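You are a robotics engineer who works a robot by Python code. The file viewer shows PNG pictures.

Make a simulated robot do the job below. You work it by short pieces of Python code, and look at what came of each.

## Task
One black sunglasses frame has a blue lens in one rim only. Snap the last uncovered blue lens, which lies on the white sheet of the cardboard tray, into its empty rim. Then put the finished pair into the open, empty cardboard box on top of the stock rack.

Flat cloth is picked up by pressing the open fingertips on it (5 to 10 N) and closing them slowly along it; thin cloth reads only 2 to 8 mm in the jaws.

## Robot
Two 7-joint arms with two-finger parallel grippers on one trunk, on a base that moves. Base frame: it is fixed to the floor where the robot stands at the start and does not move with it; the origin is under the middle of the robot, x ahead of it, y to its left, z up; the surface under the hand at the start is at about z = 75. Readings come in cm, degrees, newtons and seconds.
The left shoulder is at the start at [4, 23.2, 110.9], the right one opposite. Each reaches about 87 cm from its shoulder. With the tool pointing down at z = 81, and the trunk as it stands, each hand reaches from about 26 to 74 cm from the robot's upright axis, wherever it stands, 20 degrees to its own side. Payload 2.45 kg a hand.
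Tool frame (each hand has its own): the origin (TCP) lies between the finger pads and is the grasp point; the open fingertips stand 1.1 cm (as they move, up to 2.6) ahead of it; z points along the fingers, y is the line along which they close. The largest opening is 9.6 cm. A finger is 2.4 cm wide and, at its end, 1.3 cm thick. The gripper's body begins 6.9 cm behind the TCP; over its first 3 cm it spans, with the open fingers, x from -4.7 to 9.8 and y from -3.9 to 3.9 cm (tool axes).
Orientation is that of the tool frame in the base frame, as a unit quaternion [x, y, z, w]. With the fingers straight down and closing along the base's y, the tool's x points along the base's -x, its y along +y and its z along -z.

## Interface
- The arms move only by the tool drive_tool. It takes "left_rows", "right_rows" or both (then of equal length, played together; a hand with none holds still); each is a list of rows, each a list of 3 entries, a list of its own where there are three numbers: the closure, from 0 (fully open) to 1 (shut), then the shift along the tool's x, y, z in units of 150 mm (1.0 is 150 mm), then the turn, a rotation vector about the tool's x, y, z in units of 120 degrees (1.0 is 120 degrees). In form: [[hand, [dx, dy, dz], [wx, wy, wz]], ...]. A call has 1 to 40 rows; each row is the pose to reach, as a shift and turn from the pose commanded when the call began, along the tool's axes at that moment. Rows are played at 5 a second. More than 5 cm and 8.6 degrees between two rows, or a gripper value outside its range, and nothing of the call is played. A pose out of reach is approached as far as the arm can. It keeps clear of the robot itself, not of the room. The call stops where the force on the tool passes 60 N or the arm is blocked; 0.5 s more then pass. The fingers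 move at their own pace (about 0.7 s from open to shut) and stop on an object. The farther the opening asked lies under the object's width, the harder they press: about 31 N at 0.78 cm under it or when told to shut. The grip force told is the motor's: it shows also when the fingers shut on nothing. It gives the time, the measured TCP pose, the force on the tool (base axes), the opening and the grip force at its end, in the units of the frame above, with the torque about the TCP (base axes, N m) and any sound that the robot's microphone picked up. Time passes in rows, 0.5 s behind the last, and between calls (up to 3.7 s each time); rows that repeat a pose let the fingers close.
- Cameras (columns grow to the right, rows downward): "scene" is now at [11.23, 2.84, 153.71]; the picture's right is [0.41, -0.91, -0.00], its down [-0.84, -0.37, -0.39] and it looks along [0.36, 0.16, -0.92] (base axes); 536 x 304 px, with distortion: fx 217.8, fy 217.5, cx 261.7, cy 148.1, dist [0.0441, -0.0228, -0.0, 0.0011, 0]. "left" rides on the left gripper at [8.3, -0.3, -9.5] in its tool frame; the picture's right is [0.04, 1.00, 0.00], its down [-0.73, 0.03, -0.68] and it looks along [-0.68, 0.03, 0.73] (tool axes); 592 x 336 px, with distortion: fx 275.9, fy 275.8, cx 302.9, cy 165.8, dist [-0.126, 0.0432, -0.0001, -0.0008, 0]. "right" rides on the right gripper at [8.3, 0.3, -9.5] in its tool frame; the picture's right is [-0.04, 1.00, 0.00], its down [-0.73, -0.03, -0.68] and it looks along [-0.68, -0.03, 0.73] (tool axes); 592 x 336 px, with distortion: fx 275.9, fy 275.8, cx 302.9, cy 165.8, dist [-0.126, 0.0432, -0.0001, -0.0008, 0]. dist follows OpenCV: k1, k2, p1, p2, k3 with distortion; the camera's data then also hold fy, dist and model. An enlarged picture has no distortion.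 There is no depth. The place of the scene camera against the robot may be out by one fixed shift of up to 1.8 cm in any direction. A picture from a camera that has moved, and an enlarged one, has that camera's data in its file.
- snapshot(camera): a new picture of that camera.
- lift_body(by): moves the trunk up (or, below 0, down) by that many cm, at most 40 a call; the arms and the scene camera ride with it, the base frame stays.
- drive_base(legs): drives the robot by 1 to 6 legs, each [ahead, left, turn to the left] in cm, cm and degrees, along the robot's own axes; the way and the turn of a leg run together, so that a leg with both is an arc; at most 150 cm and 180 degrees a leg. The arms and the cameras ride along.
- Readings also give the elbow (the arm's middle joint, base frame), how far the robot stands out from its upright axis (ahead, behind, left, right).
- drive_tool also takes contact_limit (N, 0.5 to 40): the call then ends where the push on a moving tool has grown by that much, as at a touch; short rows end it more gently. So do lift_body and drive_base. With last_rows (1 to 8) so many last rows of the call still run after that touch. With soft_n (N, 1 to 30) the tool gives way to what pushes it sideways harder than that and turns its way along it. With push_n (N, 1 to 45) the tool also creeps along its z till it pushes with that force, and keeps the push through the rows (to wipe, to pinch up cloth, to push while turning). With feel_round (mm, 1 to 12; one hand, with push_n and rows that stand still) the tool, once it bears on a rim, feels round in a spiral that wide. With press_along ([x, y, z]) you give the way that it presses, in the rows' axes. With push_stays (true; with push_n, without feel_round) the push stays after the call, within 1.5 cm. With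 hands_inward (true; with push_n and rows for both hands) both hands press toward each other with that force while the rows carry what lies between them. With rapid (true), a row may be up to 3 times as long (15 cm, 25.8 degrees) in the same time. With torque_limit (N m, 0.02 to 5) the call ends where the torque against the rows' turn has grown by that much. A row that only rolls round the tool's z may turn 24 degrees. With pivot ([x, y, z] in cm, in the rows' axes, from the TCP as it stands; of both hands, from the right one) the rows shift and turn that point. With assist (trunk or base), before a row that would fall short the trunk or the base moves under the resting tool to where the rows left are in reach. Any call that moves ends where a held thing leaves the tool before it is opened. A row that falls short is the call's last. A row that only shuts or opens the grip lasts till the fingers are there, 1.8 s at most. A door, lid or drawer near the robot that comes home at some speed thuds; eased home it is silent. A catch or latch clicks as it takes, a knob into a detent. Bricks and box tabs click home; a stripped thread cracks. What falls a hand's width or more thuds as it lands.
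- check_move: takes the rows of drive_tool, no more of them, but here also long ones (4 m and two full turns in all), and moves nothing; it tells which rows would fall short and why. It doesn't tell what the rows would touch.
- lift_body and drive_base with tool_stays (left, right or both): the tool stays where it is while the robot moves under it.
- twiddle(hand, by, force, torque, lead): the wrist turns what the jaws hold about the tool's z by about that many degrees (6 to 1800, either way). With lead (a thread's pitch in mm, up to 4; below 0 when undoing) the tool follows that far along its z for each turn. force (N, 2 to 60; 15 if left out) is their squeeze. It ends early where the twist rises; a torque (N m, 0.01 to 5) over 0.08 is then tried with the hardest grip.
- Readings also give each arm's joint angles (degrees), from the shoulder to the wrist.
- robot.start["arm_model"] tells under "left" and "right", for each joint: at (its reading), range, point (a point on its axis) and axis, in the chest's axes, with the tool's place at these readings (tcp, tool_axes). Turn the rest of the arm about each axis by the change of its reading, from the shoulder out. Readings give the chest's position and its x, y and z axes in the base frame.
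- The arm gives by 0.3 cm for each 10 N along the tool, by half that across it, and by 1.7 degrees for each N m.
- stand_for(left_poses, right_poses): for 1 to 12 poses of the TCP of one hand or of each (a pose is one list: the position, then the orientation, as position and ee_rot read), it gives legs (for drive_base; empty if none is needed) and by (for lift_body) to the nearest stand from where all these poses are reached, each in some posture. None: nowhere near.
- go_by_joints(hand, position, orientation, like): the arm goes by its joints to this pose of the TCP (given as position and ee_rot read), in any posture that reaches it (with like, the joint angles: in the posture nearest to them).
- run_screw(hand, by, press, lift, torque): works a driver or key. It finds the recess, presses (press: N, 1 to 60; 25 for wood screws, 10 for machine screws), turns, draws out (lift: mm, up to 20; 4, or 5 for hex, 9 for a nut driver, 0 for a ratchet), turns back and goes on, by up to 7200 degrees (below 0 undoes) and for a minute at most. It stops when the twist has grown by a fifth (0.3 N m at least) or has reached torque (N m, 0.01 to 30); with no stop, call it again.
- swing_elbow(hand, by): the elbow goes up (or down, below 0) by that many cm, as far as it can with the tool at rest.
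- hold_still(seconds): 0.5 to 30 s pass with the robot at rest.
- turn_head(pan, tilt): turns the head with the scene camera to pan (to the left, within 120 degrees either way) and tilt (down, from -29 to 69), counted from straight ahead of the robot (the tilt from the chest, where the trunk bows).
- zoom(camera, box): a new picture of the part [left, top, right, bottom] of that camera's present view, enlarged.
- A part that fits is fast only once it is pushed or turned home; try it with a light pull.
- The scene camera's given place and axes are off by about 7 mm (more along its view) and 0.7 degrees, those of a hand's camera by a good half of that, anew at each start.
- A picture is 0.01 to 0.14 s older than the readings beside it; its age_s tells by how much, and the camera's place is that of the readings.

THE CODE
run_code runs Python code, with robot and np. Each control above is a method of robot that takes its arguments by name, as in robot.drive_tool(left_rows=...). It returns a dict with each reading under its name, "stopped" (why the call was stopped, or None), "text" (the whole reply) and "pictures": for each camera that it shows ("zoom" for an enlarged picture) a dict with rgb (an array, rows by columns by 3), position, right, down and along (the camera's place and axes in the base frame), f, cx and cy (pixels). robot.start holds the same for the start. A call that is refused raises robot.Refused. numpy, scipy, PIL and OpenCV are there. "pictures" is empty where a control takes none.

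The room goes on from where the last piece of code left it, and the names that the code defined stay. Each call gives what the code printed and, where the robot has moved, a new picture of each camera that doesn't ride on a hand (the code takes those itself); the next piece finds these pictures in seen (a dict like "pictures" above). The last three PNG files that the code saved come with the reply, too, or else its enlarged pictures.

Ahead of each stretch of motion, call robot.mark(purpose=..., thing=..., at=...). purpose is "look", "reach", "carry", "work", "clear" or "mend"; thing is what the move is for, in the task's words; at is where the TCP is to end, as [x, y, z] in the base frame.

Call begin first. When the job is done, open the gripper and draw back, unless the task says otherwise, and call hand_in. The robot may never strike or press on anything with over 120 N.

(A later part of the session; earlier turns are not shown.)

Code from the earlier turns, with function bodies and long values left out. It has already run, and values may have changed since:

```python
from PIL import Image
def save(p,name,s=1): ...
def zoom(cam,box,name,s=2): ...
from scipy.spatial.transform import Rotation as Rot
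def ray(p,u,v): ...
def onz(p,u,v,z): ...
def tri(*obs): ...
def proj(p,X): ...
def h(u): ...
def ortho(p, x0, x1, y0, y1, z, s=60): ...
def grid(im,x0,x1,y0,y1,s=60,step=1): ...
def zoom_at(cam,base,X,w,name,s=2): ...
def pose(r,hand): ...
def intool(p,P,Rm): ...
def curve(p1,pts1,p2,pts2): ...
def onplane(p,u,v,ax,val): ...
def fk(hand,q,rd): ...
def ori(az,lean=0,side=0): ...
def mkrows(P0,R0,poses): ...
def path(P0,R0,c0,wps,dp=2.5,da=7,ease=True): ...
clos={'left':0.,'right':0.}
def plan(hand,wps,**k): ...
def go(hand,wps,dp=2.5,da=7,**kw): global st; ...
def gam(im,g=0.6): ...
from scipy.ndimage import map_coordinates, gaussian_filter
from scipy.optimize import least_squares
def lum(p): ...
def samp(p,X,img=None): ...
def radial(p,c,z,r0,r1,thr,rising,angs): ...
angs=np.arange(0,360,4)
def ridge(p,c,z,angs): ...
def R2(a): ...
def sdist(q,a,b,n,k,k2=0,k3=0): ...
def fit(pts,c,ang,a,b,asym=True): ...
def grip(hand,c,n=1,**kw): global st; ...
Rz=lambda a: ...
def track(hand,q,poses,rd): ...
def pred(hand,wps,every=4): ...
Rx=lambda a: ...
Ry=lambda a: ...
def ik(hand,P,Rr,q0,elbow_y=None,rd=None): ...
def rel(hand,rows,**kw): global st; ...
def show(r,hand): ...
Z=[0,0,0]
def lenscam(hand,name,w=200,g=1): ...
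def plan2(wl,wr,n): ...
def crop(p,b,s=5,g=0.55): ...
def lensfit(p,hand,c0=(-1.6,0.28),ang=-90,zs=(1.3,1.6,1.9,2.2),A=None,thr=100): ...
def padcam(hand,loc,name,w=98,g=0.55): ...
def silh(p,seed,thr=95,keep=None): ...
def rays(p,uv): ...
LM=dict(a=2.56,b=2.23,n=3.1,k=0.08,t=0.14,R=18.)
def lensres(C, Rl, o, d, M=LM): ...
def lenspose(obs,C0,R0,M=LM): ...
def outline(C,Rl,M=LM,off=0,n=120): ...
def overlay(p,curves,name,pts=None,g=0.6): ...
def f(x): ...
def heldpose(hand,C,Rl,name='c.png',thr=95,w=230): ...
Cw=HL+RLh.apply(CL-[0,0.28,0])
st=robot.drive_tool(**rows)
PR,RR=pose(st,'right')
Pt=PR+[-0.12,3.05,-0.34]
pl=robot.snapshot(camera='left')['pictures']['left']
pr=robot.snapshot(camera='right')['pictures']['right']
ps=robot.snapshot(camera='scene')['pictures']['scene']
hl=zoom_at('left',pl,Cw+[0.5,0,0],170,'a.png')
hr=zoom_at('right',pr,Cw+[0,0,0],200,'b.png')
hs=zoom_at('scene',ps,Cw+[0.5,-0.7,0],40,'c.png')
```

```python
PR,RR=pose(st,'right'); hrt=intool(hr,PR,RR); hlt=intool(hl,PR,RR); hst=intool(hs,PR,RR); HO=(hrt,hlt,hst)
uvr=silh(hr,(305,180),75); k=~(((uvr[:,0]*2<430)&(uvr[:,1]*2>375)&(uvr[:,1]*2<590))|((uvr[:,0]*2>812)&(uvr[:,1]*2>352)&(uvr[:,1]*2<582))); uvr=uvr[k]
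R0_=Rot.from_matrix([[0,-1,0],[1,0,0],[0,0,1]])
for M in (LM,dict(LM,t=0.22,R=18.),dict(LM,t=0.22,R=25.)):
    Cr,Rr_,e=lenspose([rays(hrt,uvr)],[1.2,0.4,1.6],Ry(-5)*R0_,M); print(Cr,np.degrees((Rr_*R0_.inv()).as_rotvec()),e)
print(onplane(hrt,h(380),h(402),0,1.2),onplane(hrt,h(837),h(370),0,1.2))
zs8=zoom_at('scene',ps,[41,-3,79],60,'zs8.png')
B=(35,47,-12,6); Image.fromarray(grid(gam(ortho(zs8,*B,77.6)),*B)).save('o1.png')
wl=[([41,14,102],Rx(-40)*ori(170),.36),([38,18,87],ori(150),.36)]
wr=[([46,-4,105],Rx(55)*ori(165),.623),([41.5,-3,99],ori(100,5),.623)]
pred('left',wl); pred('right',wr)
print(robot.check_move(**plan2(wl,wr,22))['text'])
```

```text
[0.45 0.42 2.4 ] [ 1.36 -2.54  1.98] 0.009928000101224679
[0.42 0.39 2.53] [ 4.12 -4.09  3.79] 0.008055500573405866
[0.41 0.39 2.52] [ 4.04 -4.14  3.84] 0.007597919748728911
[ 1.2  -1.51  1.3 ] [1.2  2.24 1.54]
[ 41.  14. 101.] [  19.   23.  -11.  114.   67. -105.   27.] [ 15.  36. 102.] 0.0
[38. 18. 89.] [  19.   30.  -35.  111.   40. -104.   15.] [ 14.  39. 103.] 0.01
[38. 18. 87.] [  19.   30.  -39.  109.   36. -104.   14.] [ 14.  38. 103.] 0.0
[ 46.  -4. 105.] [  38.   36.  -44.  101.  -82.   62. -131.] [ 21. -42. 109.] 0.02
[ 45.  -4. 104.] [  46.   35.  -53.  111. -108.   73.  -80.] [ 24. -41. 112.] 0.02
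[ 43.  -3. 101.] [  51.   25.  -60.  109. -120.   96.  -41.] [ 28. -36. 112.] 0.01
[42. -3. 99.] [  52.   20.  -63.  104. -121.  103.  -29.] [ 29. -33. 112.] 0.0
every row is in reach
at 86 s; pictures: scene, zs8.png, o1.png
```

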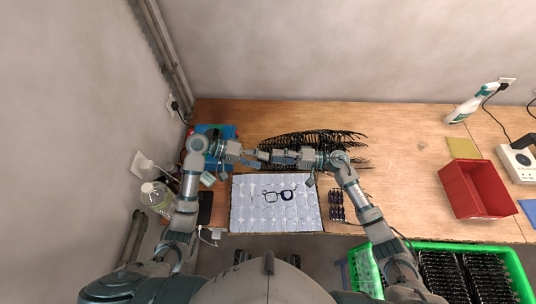

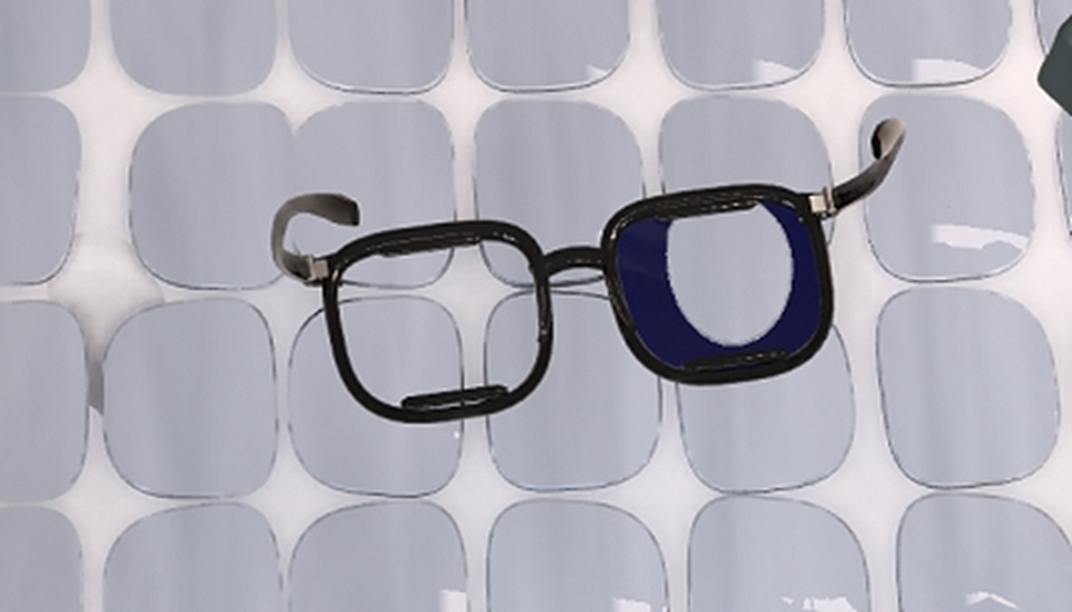

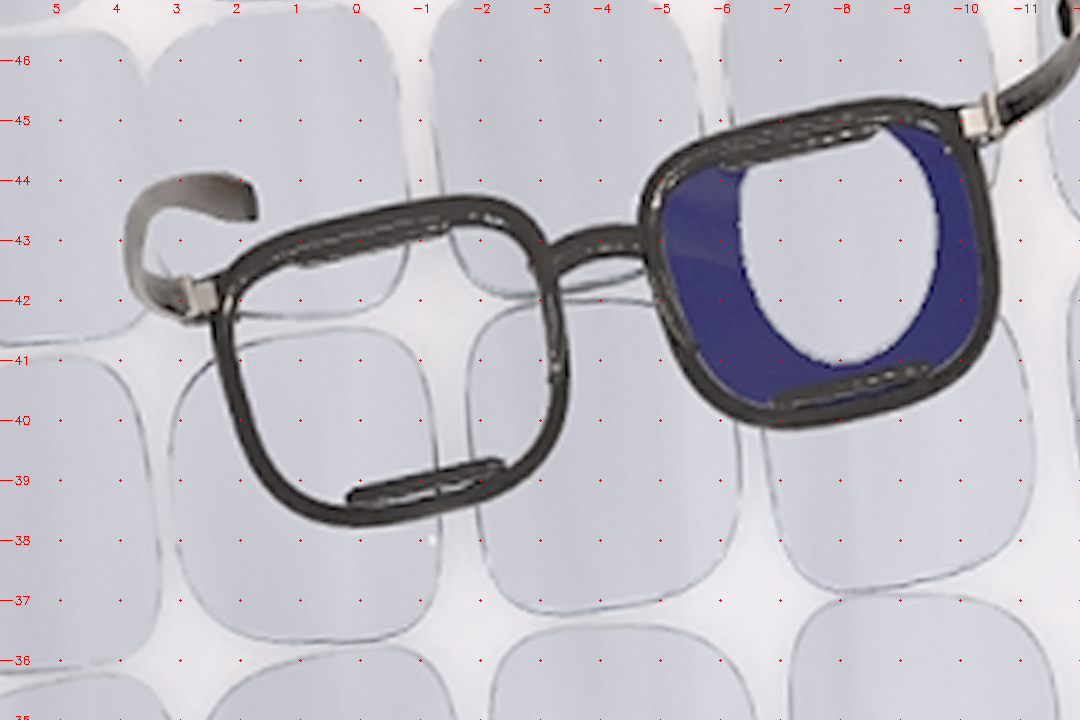

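```python
q0=np.array(st['left_joint angles']); Pt=np.array([41,17.5,86.]); Rt_=ori(145)
qt,e,el=ik('left',Pt,Rt_,q0,28); print(qt,e,el)
ok=True
for t in np.linspace(0,1,7):
    pts,tc,M=fk('left',q0+(qt-q0)*t,st); print(tc,pts[3],tc+M@[10,0,-10]); ok&=pts[3][1]<32 and tc[1]>4.5
if ok:
    robot.mark(purpose='clear',thing='left hand, to stand by beside the frame',at=Pt.tolist())
    st=robot.go_by_joints(hand='left',position=Pt.tolist(),orientation=Rt_.as_quat().tolist(),like=qt.tolist()); show(st,'left')
    robot.mark(purpose='carry',thing='blue lens, into the empty rim',at=[42,-1.5,80])
    go('right',[([46,-4,105],Rx(55)*ori(165),.623),([43,-3,96.5],ori(103,4),.623)])
    pr=robot.snapshot(camera='right')['pictures']['right']; save(pr,'a.png',2); RA=pr
    pl=robot.snapshot(camera='left')['pictures']['left']; save(pl,'b.png',2); LA=pl
    zlA=zoom_at('left',pl,[41.6,-0.3,77.6],110,'c.png')
```

```text
[  12.53    9.64  -18.5   101.96   13.79 -110.39  -13.68] 8.557776709494647e-12 [12.12 28.   98.4 ]
[ 43.48   5.28 107.81] [16.2  27.73 99.92] [ 33.51  14.54 111.66]
[ 43.78   6.01 102.84] [15.54 27.78 99.64] [ 33.64  14.7  107.47]
[43.74  7.42 98.23] [14.88 27.82 99.36] [ 33.63  15.64 103.72]
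[43.39  9.41 94.15] [14.2  27.86 99.1 ] [ 33.5   17.19 100.61]
[42.78 11.85 90.69] [13.52 27.91 98.85] [33.3  19.12 98.25]
[41.96 14.6  87.96] [12.82 27.95 98.62] [33.06 21.22 96.72]
[41.  17.5 86. ] [12.12 28.   98.4 ] [32.81 23.24 96.  ]
stopped: None t 88.2 {'position': [41.01, 17.58, 85.87], 'ee_rot': [0.3, 0.954, 0.0, -0.001], 'wrist_force': [0.1, 0.5, -0.1], 'torque': [-0.02, 0.02, 0.01], 'finger_gap': 6.13, 'grasp_force': 0.1, 'joint angles': [12.3, 10.5, -19.2, 103.0, 14.5, -110.6, -12.6], 'elbow': [11.85, 28.65, 98.44]} {}
stopped: None t 92.8 {'position': [43.0, -3.05, 96.43], 'ee_rot': [0.622, 0.782, 0.023, -0.026], 'wrist_force': [-0.5, 0.0, -0.4], 'torque': [0.02, -0.01, 0.02], 'finger_gap': 4.03, 'grasp_force': 13.7, 'joint angles': [54.0, 20.9, -68.0, 100.3, -120.4, 98.2, -33.3], 'elbow': [29.36, -32.99, 112.52]} {}
at 93 s; pictures: scene, a.png, b.png, c.png
```

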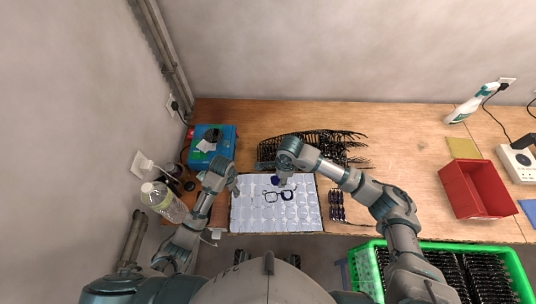

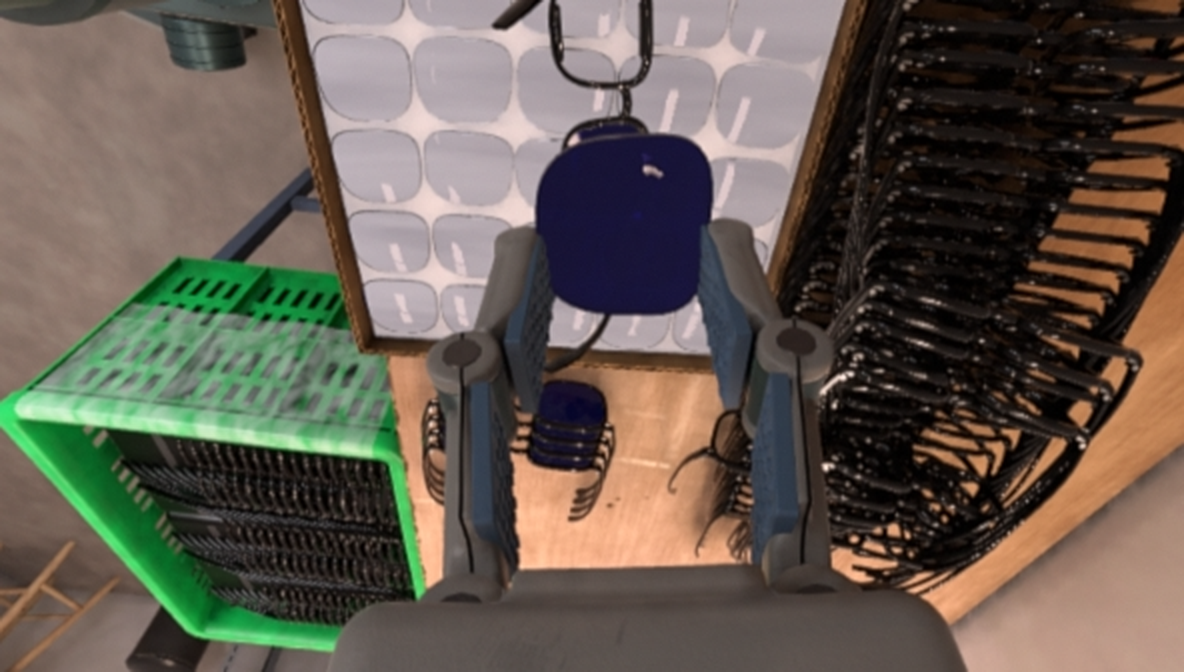

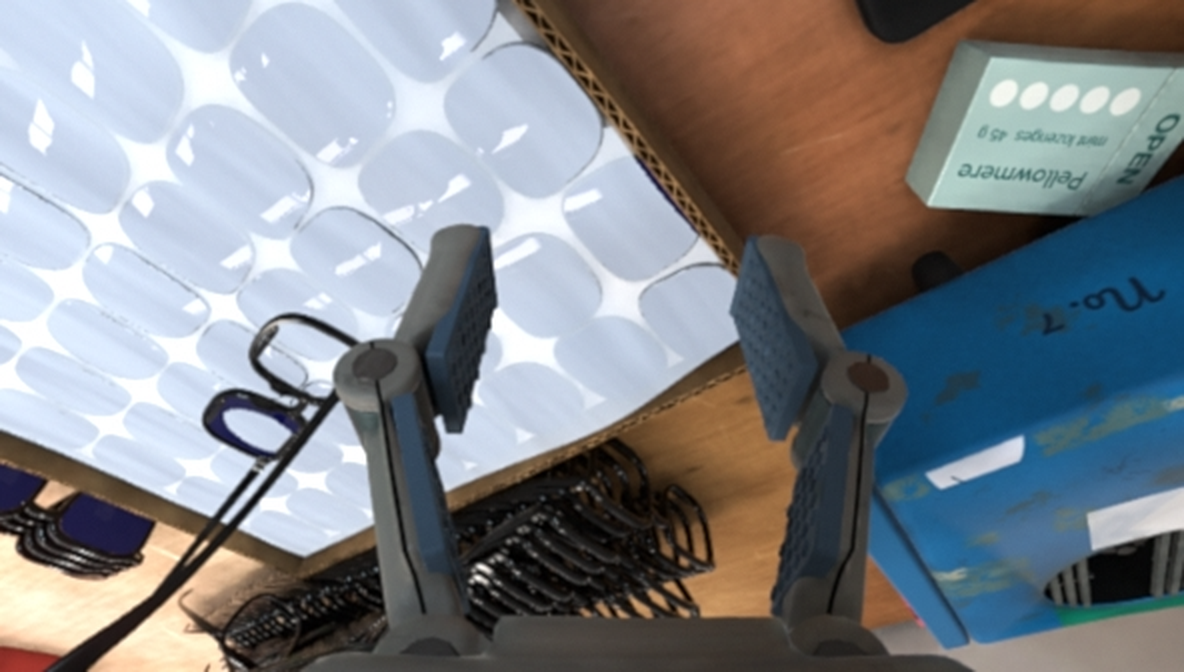

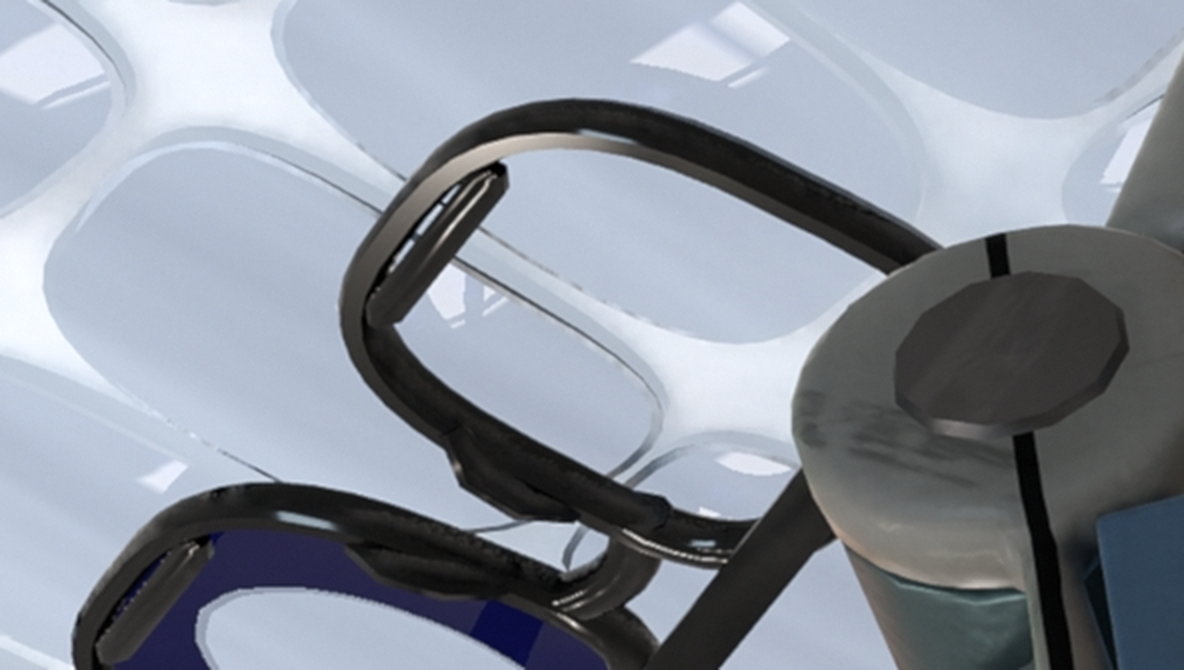

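```python
tl=tri((RA,h(500),h(27)),(zs8,h(355),h(215)))[0]; print(tl, onz(zs8,h(882),h(150),92))
uu=np.array([np.cos(np.radians(13)),np.sin(np.radians(13)),0]); ww=np.array([-uu[1],uu[0],0]); RC=np.array([41.7,-0.2,77.6])
print((tl-RC)@uu,(tl-RC)@ww)
go('right',[(RC+0.4*uu-2.6*ww+[0,0,8.0],ori(103,4),.623)],dp=1.6,contact_limit=3)
pr=robot.snapshot(camera='right')['pictures']['right']; RB=pr; save(pr,'a.png',2)
zrB=zoom_at('right',pr,RC,180,'b.png'); stB=st
ps=robot.snapshot(camera='scene')['pictures']['scene']; zsB=zoom_at('scene',ps,[41.5,-3,86],70,'c.png')
```

```text
[39.16  1.5  89.6 ] [ 40.75 -10.04  92.  ]
-2.097700058512693 2.2242358063473846
stopped: None t 98.1 {'position': [42.76, -2.78, 85.59], 'ee_rot': [0.622, 0.782, 0.024, -0.027], 'wrist_force': [1.0, -0.3, -0.6], 'torque': [0.0, 0.0, -0.01], 'finger_gap': 4.03, 'grasp_force': 13.9, 'joint angles': [47.4, 19.4, -74.1, 89.8, -127.7, 85.5, -38.1], 'elbow': [27.26, -31.91, 109.11]} {}
at 98 s; pictures: scene, a.png, b.png, c.png
```

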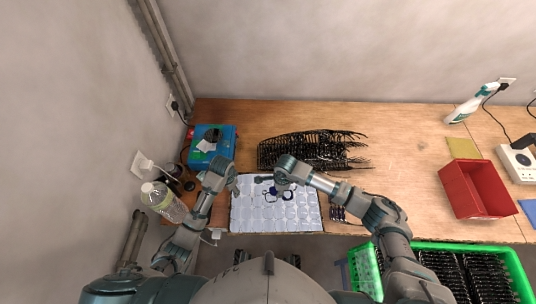

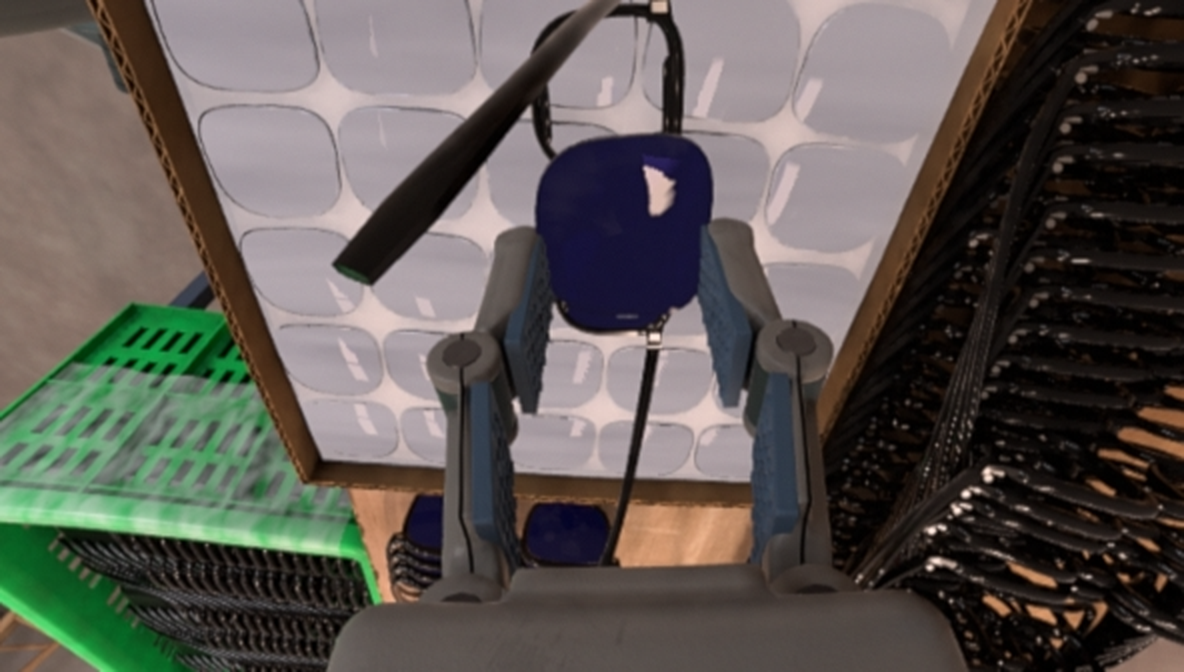

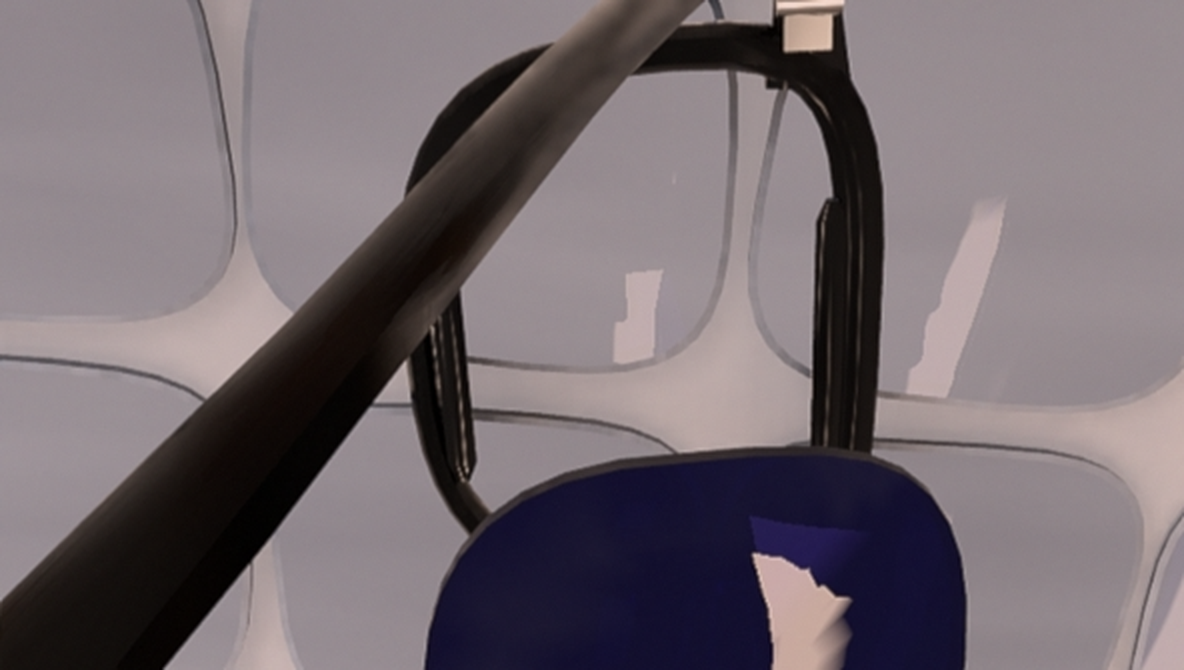

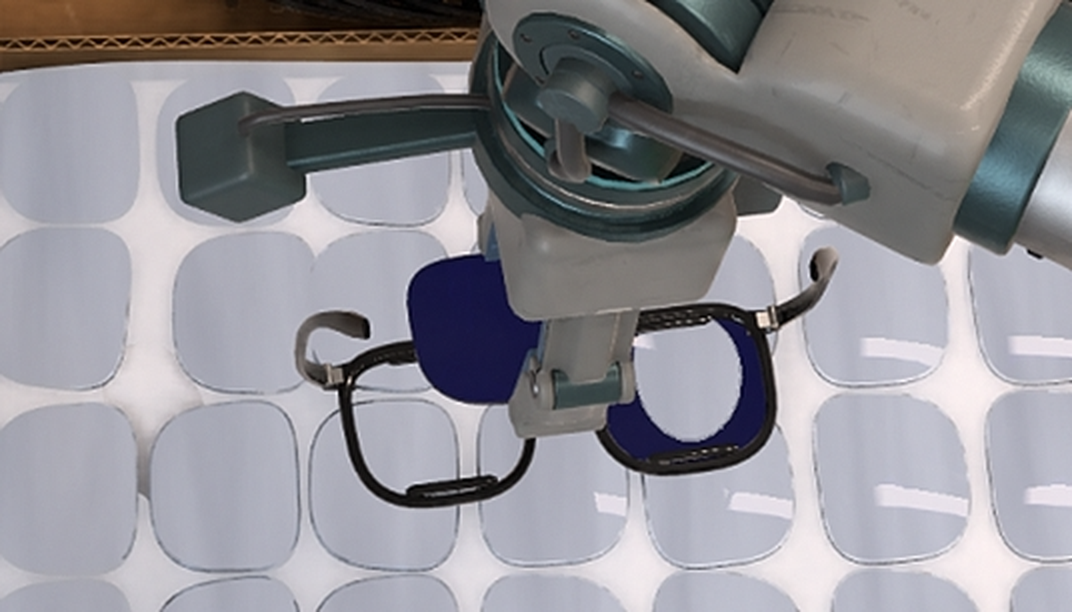

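```python
def rimpts(p,c,z,A,thr=55,r0=3.6,r1=2.2): return radial(p,np.array(c),z,r0,r1,thr,False,np.array(A))
cS=fit(rimpts(zs8,[41.0,-0.55],77.6,angs,90),[41,-.55],13,2.9,2.6,False); print(cS)
for z in (77.0,77.6):
    print(z,fit(rimpts(zrB,[41.7,-0.2],z,np.r_[np.arange(-10,70,3),np.arange(95,112,3),np.arange(132,168,3),np.arange(203,235,3)]),[41.7,-.2],13,2.9,2.6,False))
go('right',[(RC+0.1*uu-1.6*ww+[0,0,4.2],ori(102,2.5),.623),(RC-1.37*ww+[0,0,3.1],ori(102,2),.623)],dp=0.9,da=2,contact_limit=3)
def three(X=RC):
    pr=robot.snapshot(camera='right')['pictures']['right']; a=zoom_at('right',pr,X,230,'a.png'); overlay(a,[],'a.png')
    pl=robot.snapshot(camera='left')['pictures']['left']; b=zoom_at('left',pl,X+[0,0,.3],110,'b.png'); overlay(b,[],'b.png',g=.7)
    ps=robot.snapshot(camera='scene')['pictures']['scene']; c=zoom_at('scene',ps,X,30,'c.png'); overlay(c,[],'c.png',g=.7)
    return a,b,c
T1=three()
```

```text
(array([40.94, -0.58, 13.49,  2.91,  2.6 ,  3.17,  0.11]), np.float64(0.009917010994401919))
77.0 (array([42.26, -0.45, 12.23,  2.89,  2.52,  3.07,  0.1 ]), np.float64(0.00418087056521203))
77.6 (array([42.23, -0.28, 12.61,  2.8 ,  2.44,  3.1 ,  0.11]), np.float64(0.004365093713489758))
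stopped: None t 100.6 {'position': [41.87, -1.26, 80.58], 'ee_rot': [0.629, 0.777, 0.009, -0.014], 'wrist_force': [-0.4, -0.1, -1.0], 'torque': [-0.02, -0.01, -0.02], 'finger_gap': 4.03, 'grasp_force': 13.9, 'joint angles': [44.2, 15.0, -76.3, 82.2, -132.4, 82.1, -37.9], 'elbow': [26.25, -29.37, 107.14]} {}
at 101 s; pictures: scene, a.png, b.png, c.png
```

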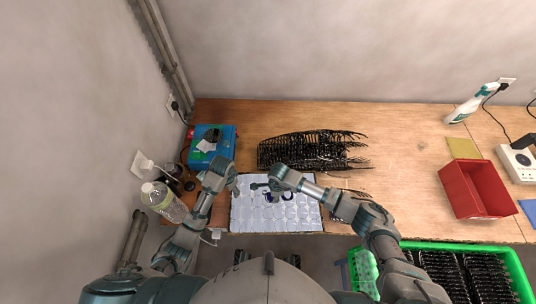

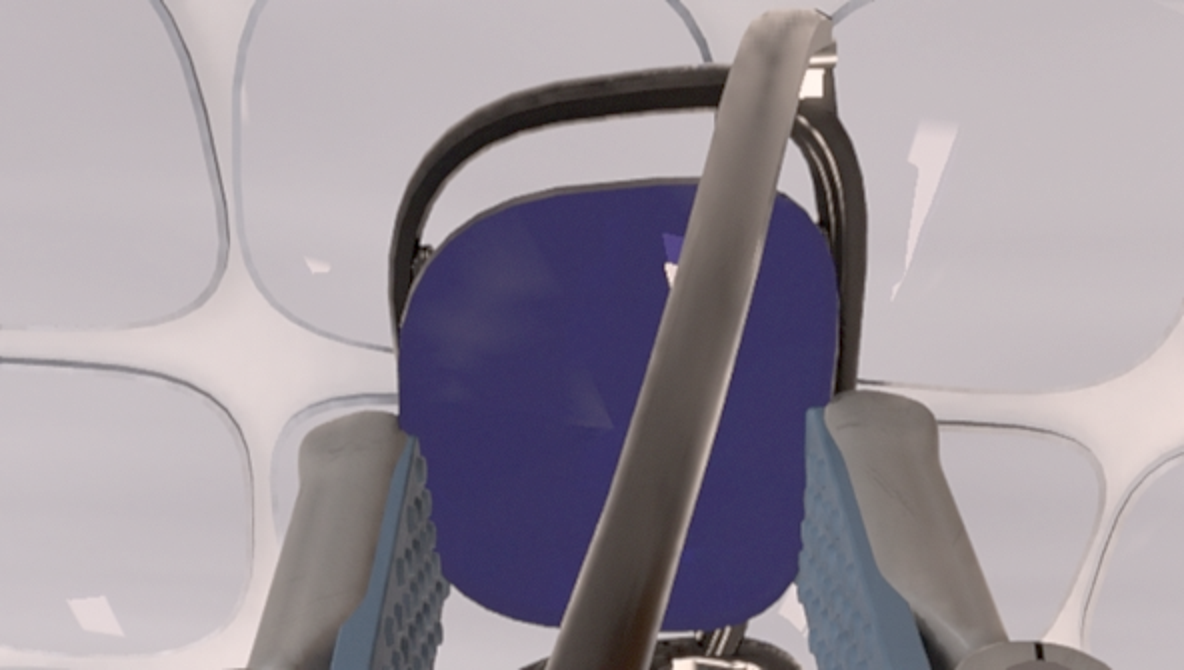

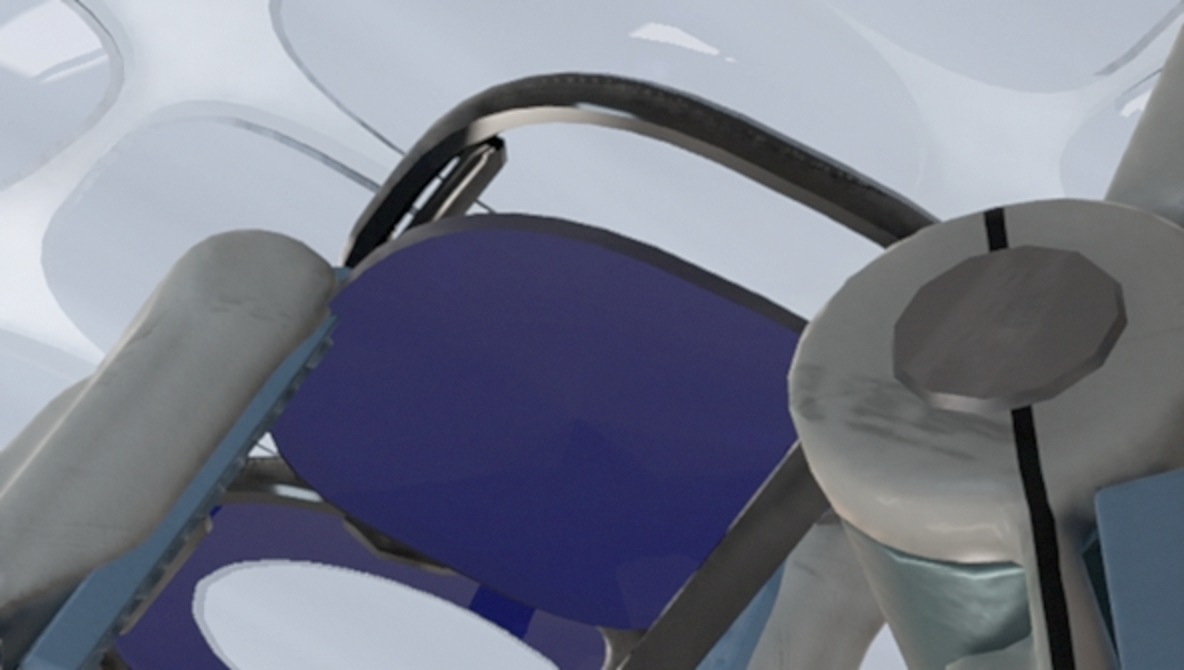

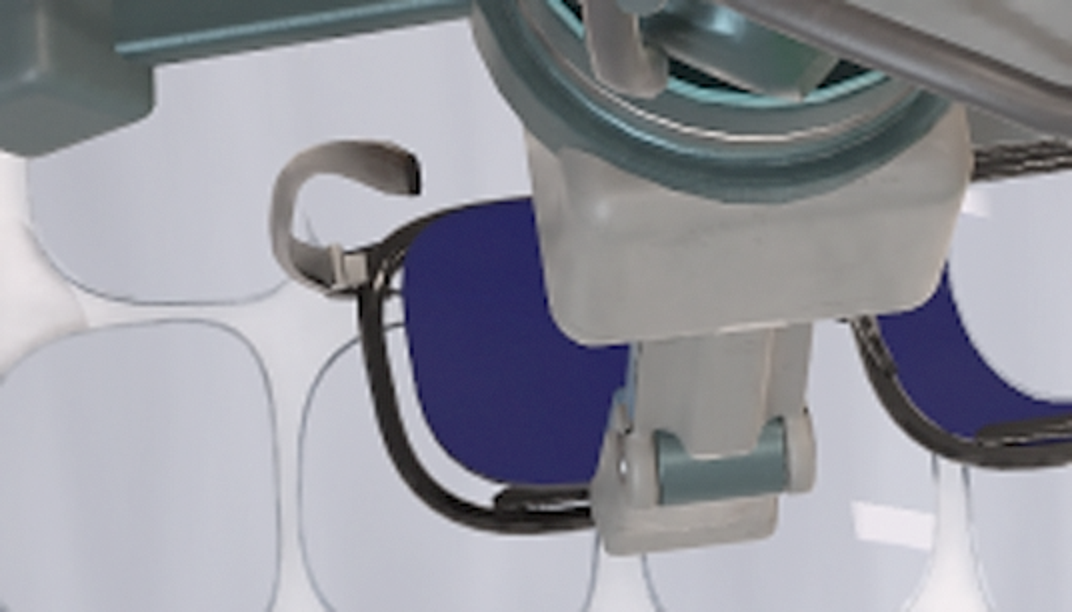

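```python
LM=dict(a=2.56,b=2.225,n=3.12,k=0.08,t=0.2,R=22.)
RM=dict(a=2.88,b=2.54,n=3.08,k=0.078,t=0.25,R=22.)
def lum3(p):
    I=np.asarray(p['rgb']).astype(float); return I
def edgepts(p,C,Rl,M,kind,win):
    """search along the normals of the projected outline; kind 'rim': dark->bright outward; 'lens': blue (plus its dark edge)->bright"""
    I=lum3(p); H,W=I.shape[:2]; q=proj(p,outline(C,Rl,M,n=181))[:-1]
    s=np.r_[0,np.cumsum(np.linalg.norm(np.diff(np.r_[q,q[:1]],axis=0),axis=1))]; t=np.linspace(0,s[-1],160,endpoint=False)
    q=np.stack([np.interp(t,s,np.r_[q[:,i],q[0,i]]) for i in(0,1)],1); c=q.mean(0); out=[]
    sc=p['f']/np.linalg.norm(C-p['position']); wpx=win*sc; bg=np.percentile(I.mean(2),75)
    for i in range(len(q)):
        tg=q[(i+1)%len(q)]-q[i-1]; nn=np.array([tg[1],-tg[0]]); nn/=np.linalg.norm(nn); nn*=np.sign(nn@(q[i]-c))
        rr=np.arange(-wpx-0.3*sc,wpx+4,0.25); u=q[i,0]+rr*nn[0]; v=q[i,1]+rr*nn[1]
        if u.min()<0 or v.min()<0 or u.max()>W-1 or v.max()>H-1: continue
        col=np.stack([map_coordinates(I[...,k],[v,u],order=1) for k in range(3)],1); l=col.mean(1); blue=(col[:,2]>1.6*col[:,1])&(col[:,2]>30)
        thr=0.6*bg; js=np.nonzero((l[:-1]<thr)&(l[1:]>=thr))[0]; js=[j for j in js if abs(rr[j])<wpx and j+12<len(l) and l[j+12]>0.8*bg]
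        m=int(0.3*sc*4)
        js=[j for j in js if (blue[max(j-m,0):j].mean()>0.3)==(kind=='lens') and (kind=='lens' or blue[max(j-m//2,0):j].mean()==0)]
        if js: j=min(js,key=lambda j:abs(rr[j])); out.append((u[j],v[j]))
    return np.array(out).reshape(-1,2)
def shifted(p,s): q=dict(p); q['position']=np.array(p['position'])+s; return q
F0=Rz(13)*Rx(180)
def unpack(x):
    Cr=x[:3]; Rr=Rot.from_rotvec(x[3:6])*F0; Cl=x[6:9]; Rl=Rot.from_rotvec(x[9:12])*F0; return Cr,Rr,Cl,Rl,[np.zeros(3),x[12:15],x[15:18]]
def jointfit(T,x0,extra=(),wins=(0.5,0.3,0.15,0.1),tilt=None):
    x=x0.copy()
    for win in wins:
        Cr,Rr,Cl,Rl,S=unpack(x); ob=[]
        for i,p in list(enumerate(T)):
            ob.append((i,'rim',rays(p,edgepts(shifted(p,S[i]),Cr,Rr,RM,'rim',win))))
            ob.append((i,'lens',rays(p,edgepts(shifted(p,S[i]),Cl,Rl,LM,'lens',win))))
        for i,p in extra: ob.append((i,'rim',rays(p,edgepts(shifted(p,S[i]),Cr,Rr,RM,'rim',win))))
        def f(y):
            Cr,Rr,Cl,Rl,S=unpack(y)
            r=[lensres(Cr,Rr,o+S[i],d,RM) if k=='rim' else lensres(Cl,Rl,o+S[i],d,LM) for i,k,(o,d) in ob if len(d)]
            return np.concatenate(r+[y[12:]*0.03,y[3:5]*0.3,(y[9:11]-x0[9:11])*1.0])
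        s=least_squares(f,x,loss='soft_l1' if win>0.2 else 'cauchy',f_scale=0.02); x=s.x
    Cr,Rr,Cl,Rl,S=unpack(x)
    print([(i,k,len(d)) for i,k,(o,d) in ob],np.median(abs(s.fun)))
    print('rim',Cr,np.degrees(x[3:6]),'lens',Cl,np.degrees(x[9:12]),'S',S[1],S[2]); d=Cl-Cr; print('du,dw,dz',round(d@uu,3),round(d@ww,3),round(d[2],3),'dyaw',np.degrees(x[11]-x[5]).round(2))
    for i,n in enumerate(('a.png','b.png','c.png')):
        p=shifted(T[i],S[i]); overlay(p,[outline(Cr,Rr,RM),outline(Cl,Rl,LM)],n,np.r_[edgepts(p,Cr,Rr,RM,'rim',.1),edgepts(p,Cl,Rl,LM,'lens',.1)])
    return x
P,Rr=pose(st,'right'); Cl0=P+Rr.apply([0.45,0.4,2.45])
x0=np.r_[42.25,-0.42,77.05,0,0,0,Cl0,0,0,0,0.6,-0.2,-0.4,1.1,0.15,-0.3]
xj=jointfit(T1,x0,extra=[(1,zlA),(2,zs8)])
```

```text
[(0, 'rim', 78), (0, 'lens', 60), (1, 'rim', 30), (1, 'lens', 32), (2, 'rim', 59), (2, 'lens', 47), (1, 'rim', 47), (2, 'rim', 142)] 0.009500324898331268
rim [42.17 -0.5  76.83] [-0.46 -0.57 -0.75] lens [42.08 -0.77 78.14] [-2.42  1.48 -4.15] S [ 0.28 -0.67 -0.88] [ 1.49  0.09 -1.48]
du,dw,dz -0.148 -0.242 1.319 dyaw -3.4
at 101 s; pictures: a.png, b.png, c.png
```

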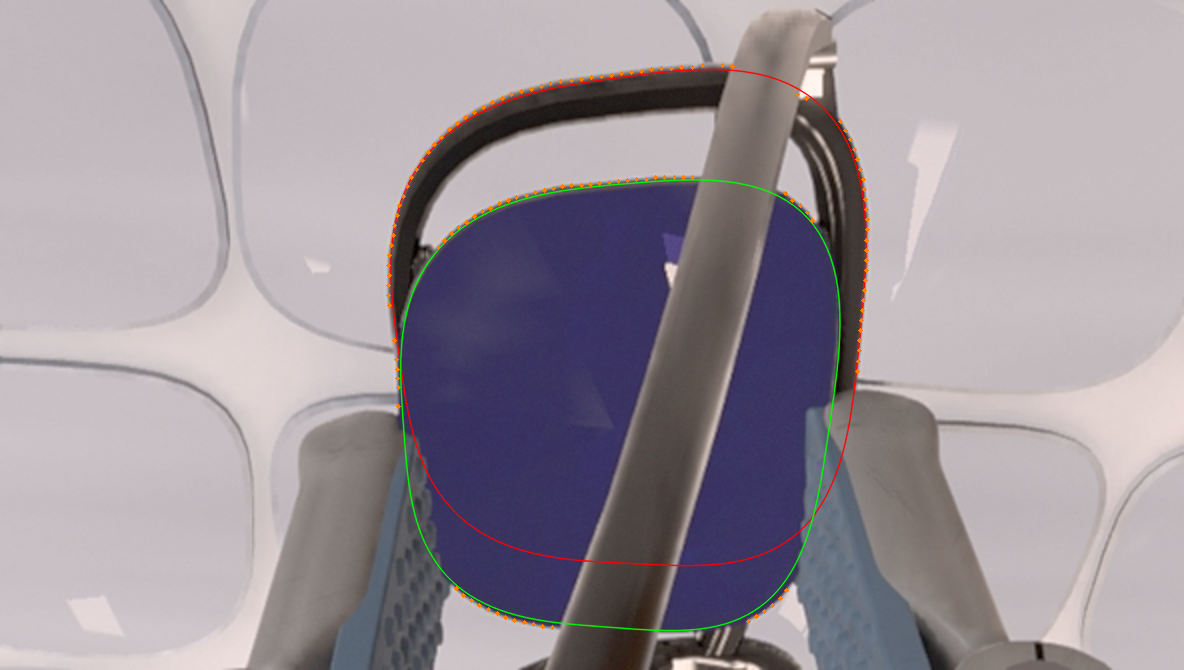

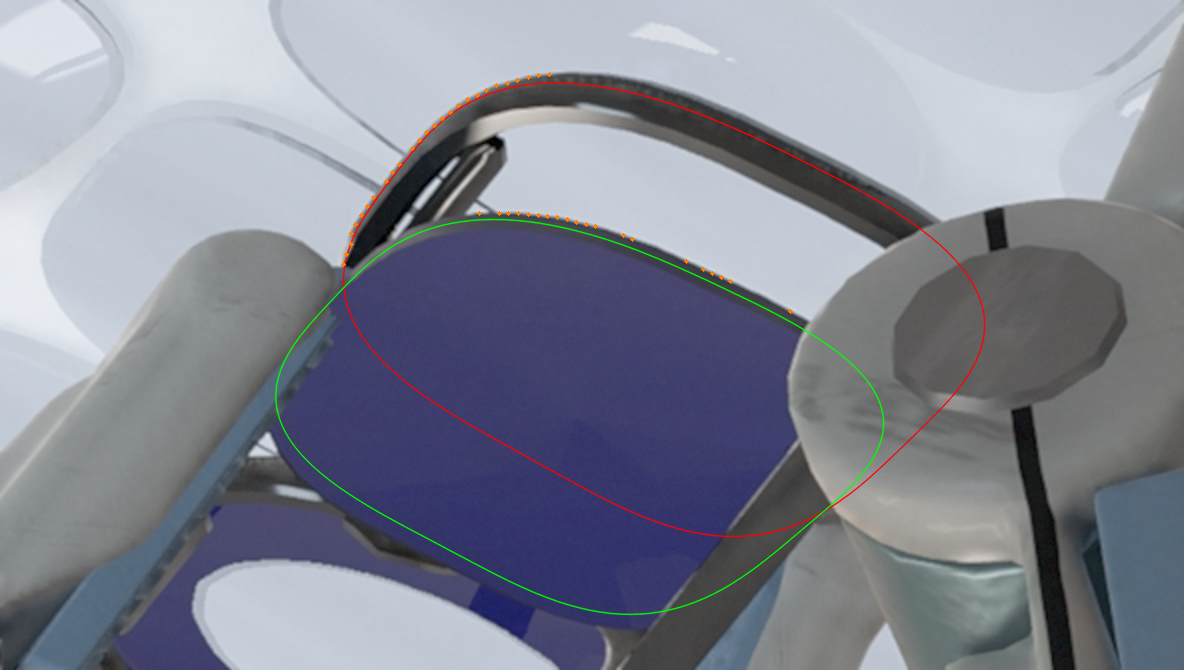

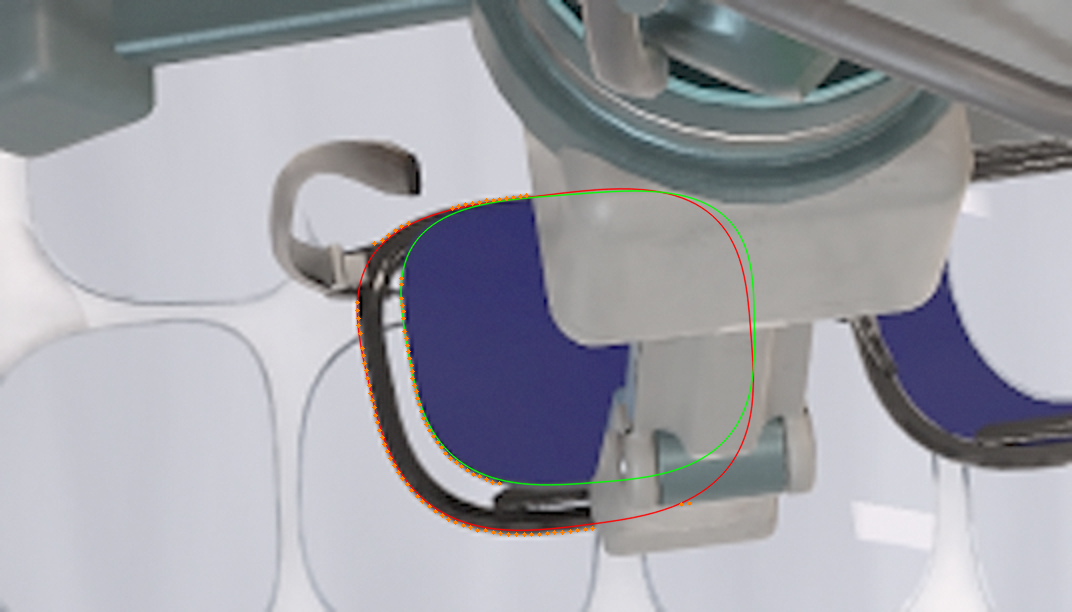

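```python
def nudge(du,dw,dz,dyaw=0,c=None,n=3,**kw):
    P,Rr=pose(st,'right'); c=clos['right'] if c is None else c
    d=du*uu+dw*ww; rows=[]
    for i in range(1,n+1):
        f=min(1,i/max(1,min(n-1,2))); rows.append((c,Rr.inv().apply(d*f+[0,0,dz*i/n]),Rr.inv().apply([0,0,dyaw*f])))
    return rel('right',rows,**kw)
nudge(0.22,0.24,-0.5,3,contact_limit=2)
T2=three(); x0=xj.copy(); x0[6:9]=xj[:3]+[0,0,0.85]; x0[11]+=np.radians(3); x0[9]=np.radians(-4)
xj2=jointfit(T2,x0,extra=[(1,zlA),(2,zs8)],wins=(0.25,0.15,0.1))
```

```text
stopped: None t 101.6 {'position': [42.05, -1.07, 80.23], 'ee_rot': [0.611, 0.791, 0.008, -0.014], 'wrist_force': [-0.7, -0.4, 0.4], 'torque': [-0.02, 0.04, 0.01], 'finger_gap': 4.03, 'grasp_force': 13.6, 'joint angles': [44.6, 14.3, -77.1, 80.7, -132.0, 81.3, -40.9], 'elbow': [26.42, -29.03, 107.14]} {}
[(0, 'rim', 71), (0, 'lens', 55), (1, 'rim', 25), (1, 'lens', 41), (2, 'rim', 53), (2, 'lens', 34), (1, 'rim', 48), (2, 'rim', 143)] 0.009644470258956869
rim [42.35 -0.44 76.92] [-0.12 -0.63 -0.75] lens [42.41 -0.48 77.83] [-2.74  1.26 -1.36] S [ 0.49 -0.71 -0.87] [ 1.65  0.15 -1.32]
du,dw,dz 0.041 -0.054 0.909 dyaw -0.61
at 102 s; pictures: scene, a.png, b.png, c.png
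```

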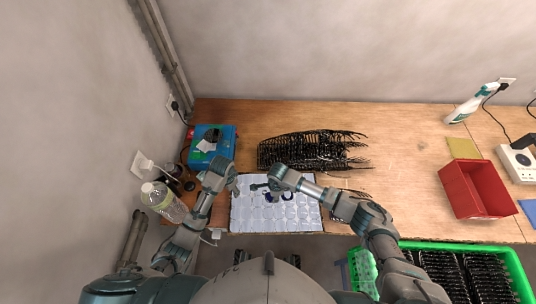

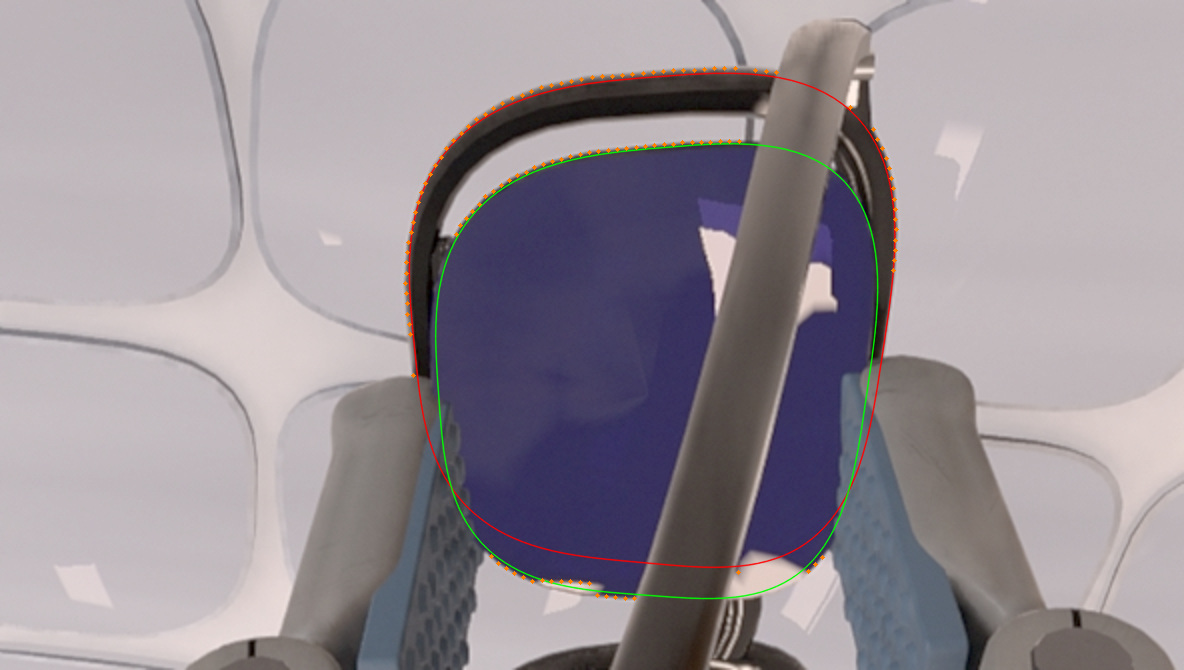

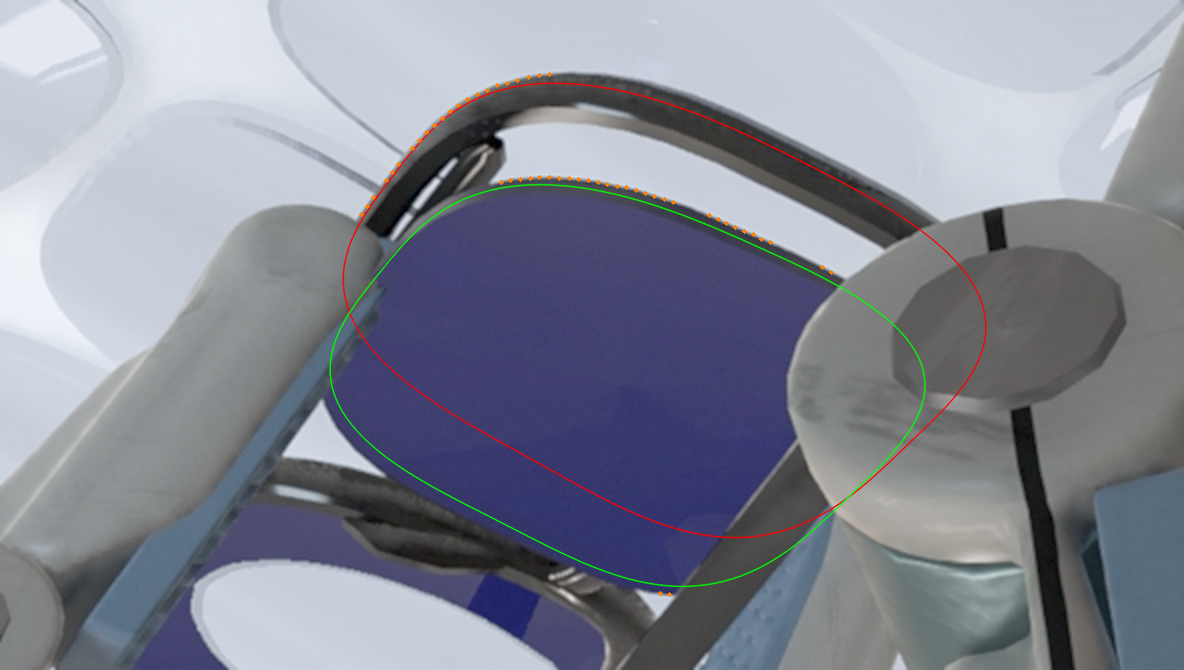

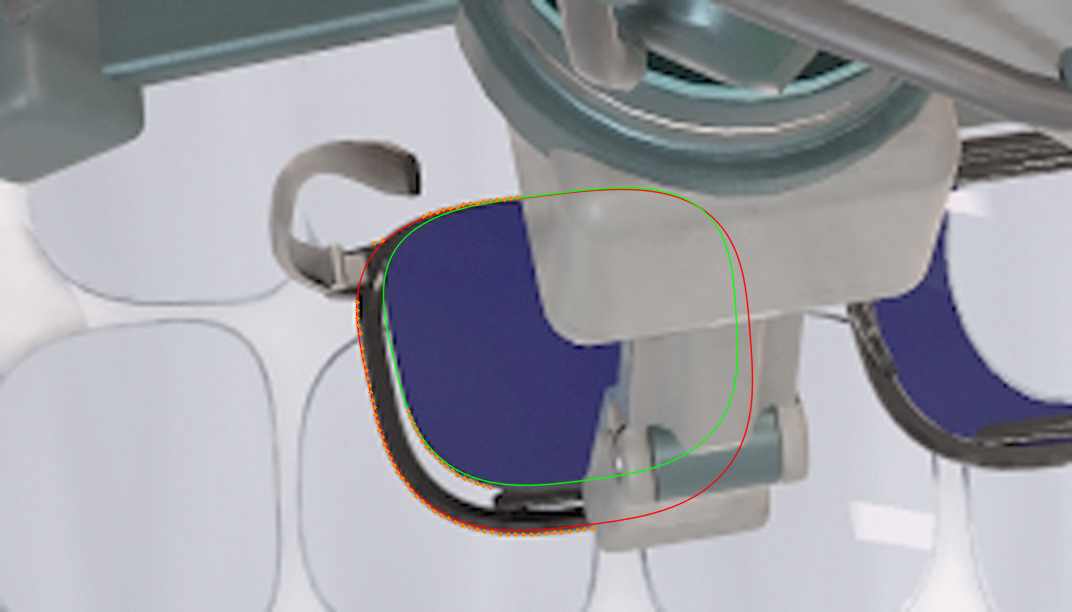

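```python
nudge(-0.02,0.07,-0.33,0.5,contact_limit=2)
T3=three(); x0=xj2.copy(); x0[6:9]=xj2[:3]+[0,0,0.55]
xj3=jointfit(T3,x0,extra=[],wins=(0.25,0.15,0.1))
```

```text
stopped: None t 102.4 {'position': [42.06, -1.07, 79.99], 'ee_rot': [0.607, 0.795, 0.008, -0.016], 'wrist_force': [-0.1, -1.0, 0.8], 'torque': [-0.04, -0.01, 0.0], 'finger_gap': 4.03, 'grasp_force': 13.5, 'joint angles': [44.6, 14.0, -77.3, 80.0, -132.0, 80.9, -41.5], 'elbow': [26.3, -28.73, 107.2]} {}
[(0, 'rim', 75), (0, 'lens', 42), (1, 'rim', 22), (1, 'lens', 53), (2, 'rim', 49), (2, 'lens', 24)] 0.006149379292736373
rim [42.4  -0.39 76.88] [-2.43  0.5  -2.03] lens [42.43 -0.31 77.48] [-2.7   1.96 -0.4 ] S [ 0.62 -0.87 -1.13] [ 2.89  0.25 -4.93]
du,dw,dz 0.043 0.071 0.602 dyaw 1.63
at 102 s; pictures: scene, a.png, b.png, c.png
```

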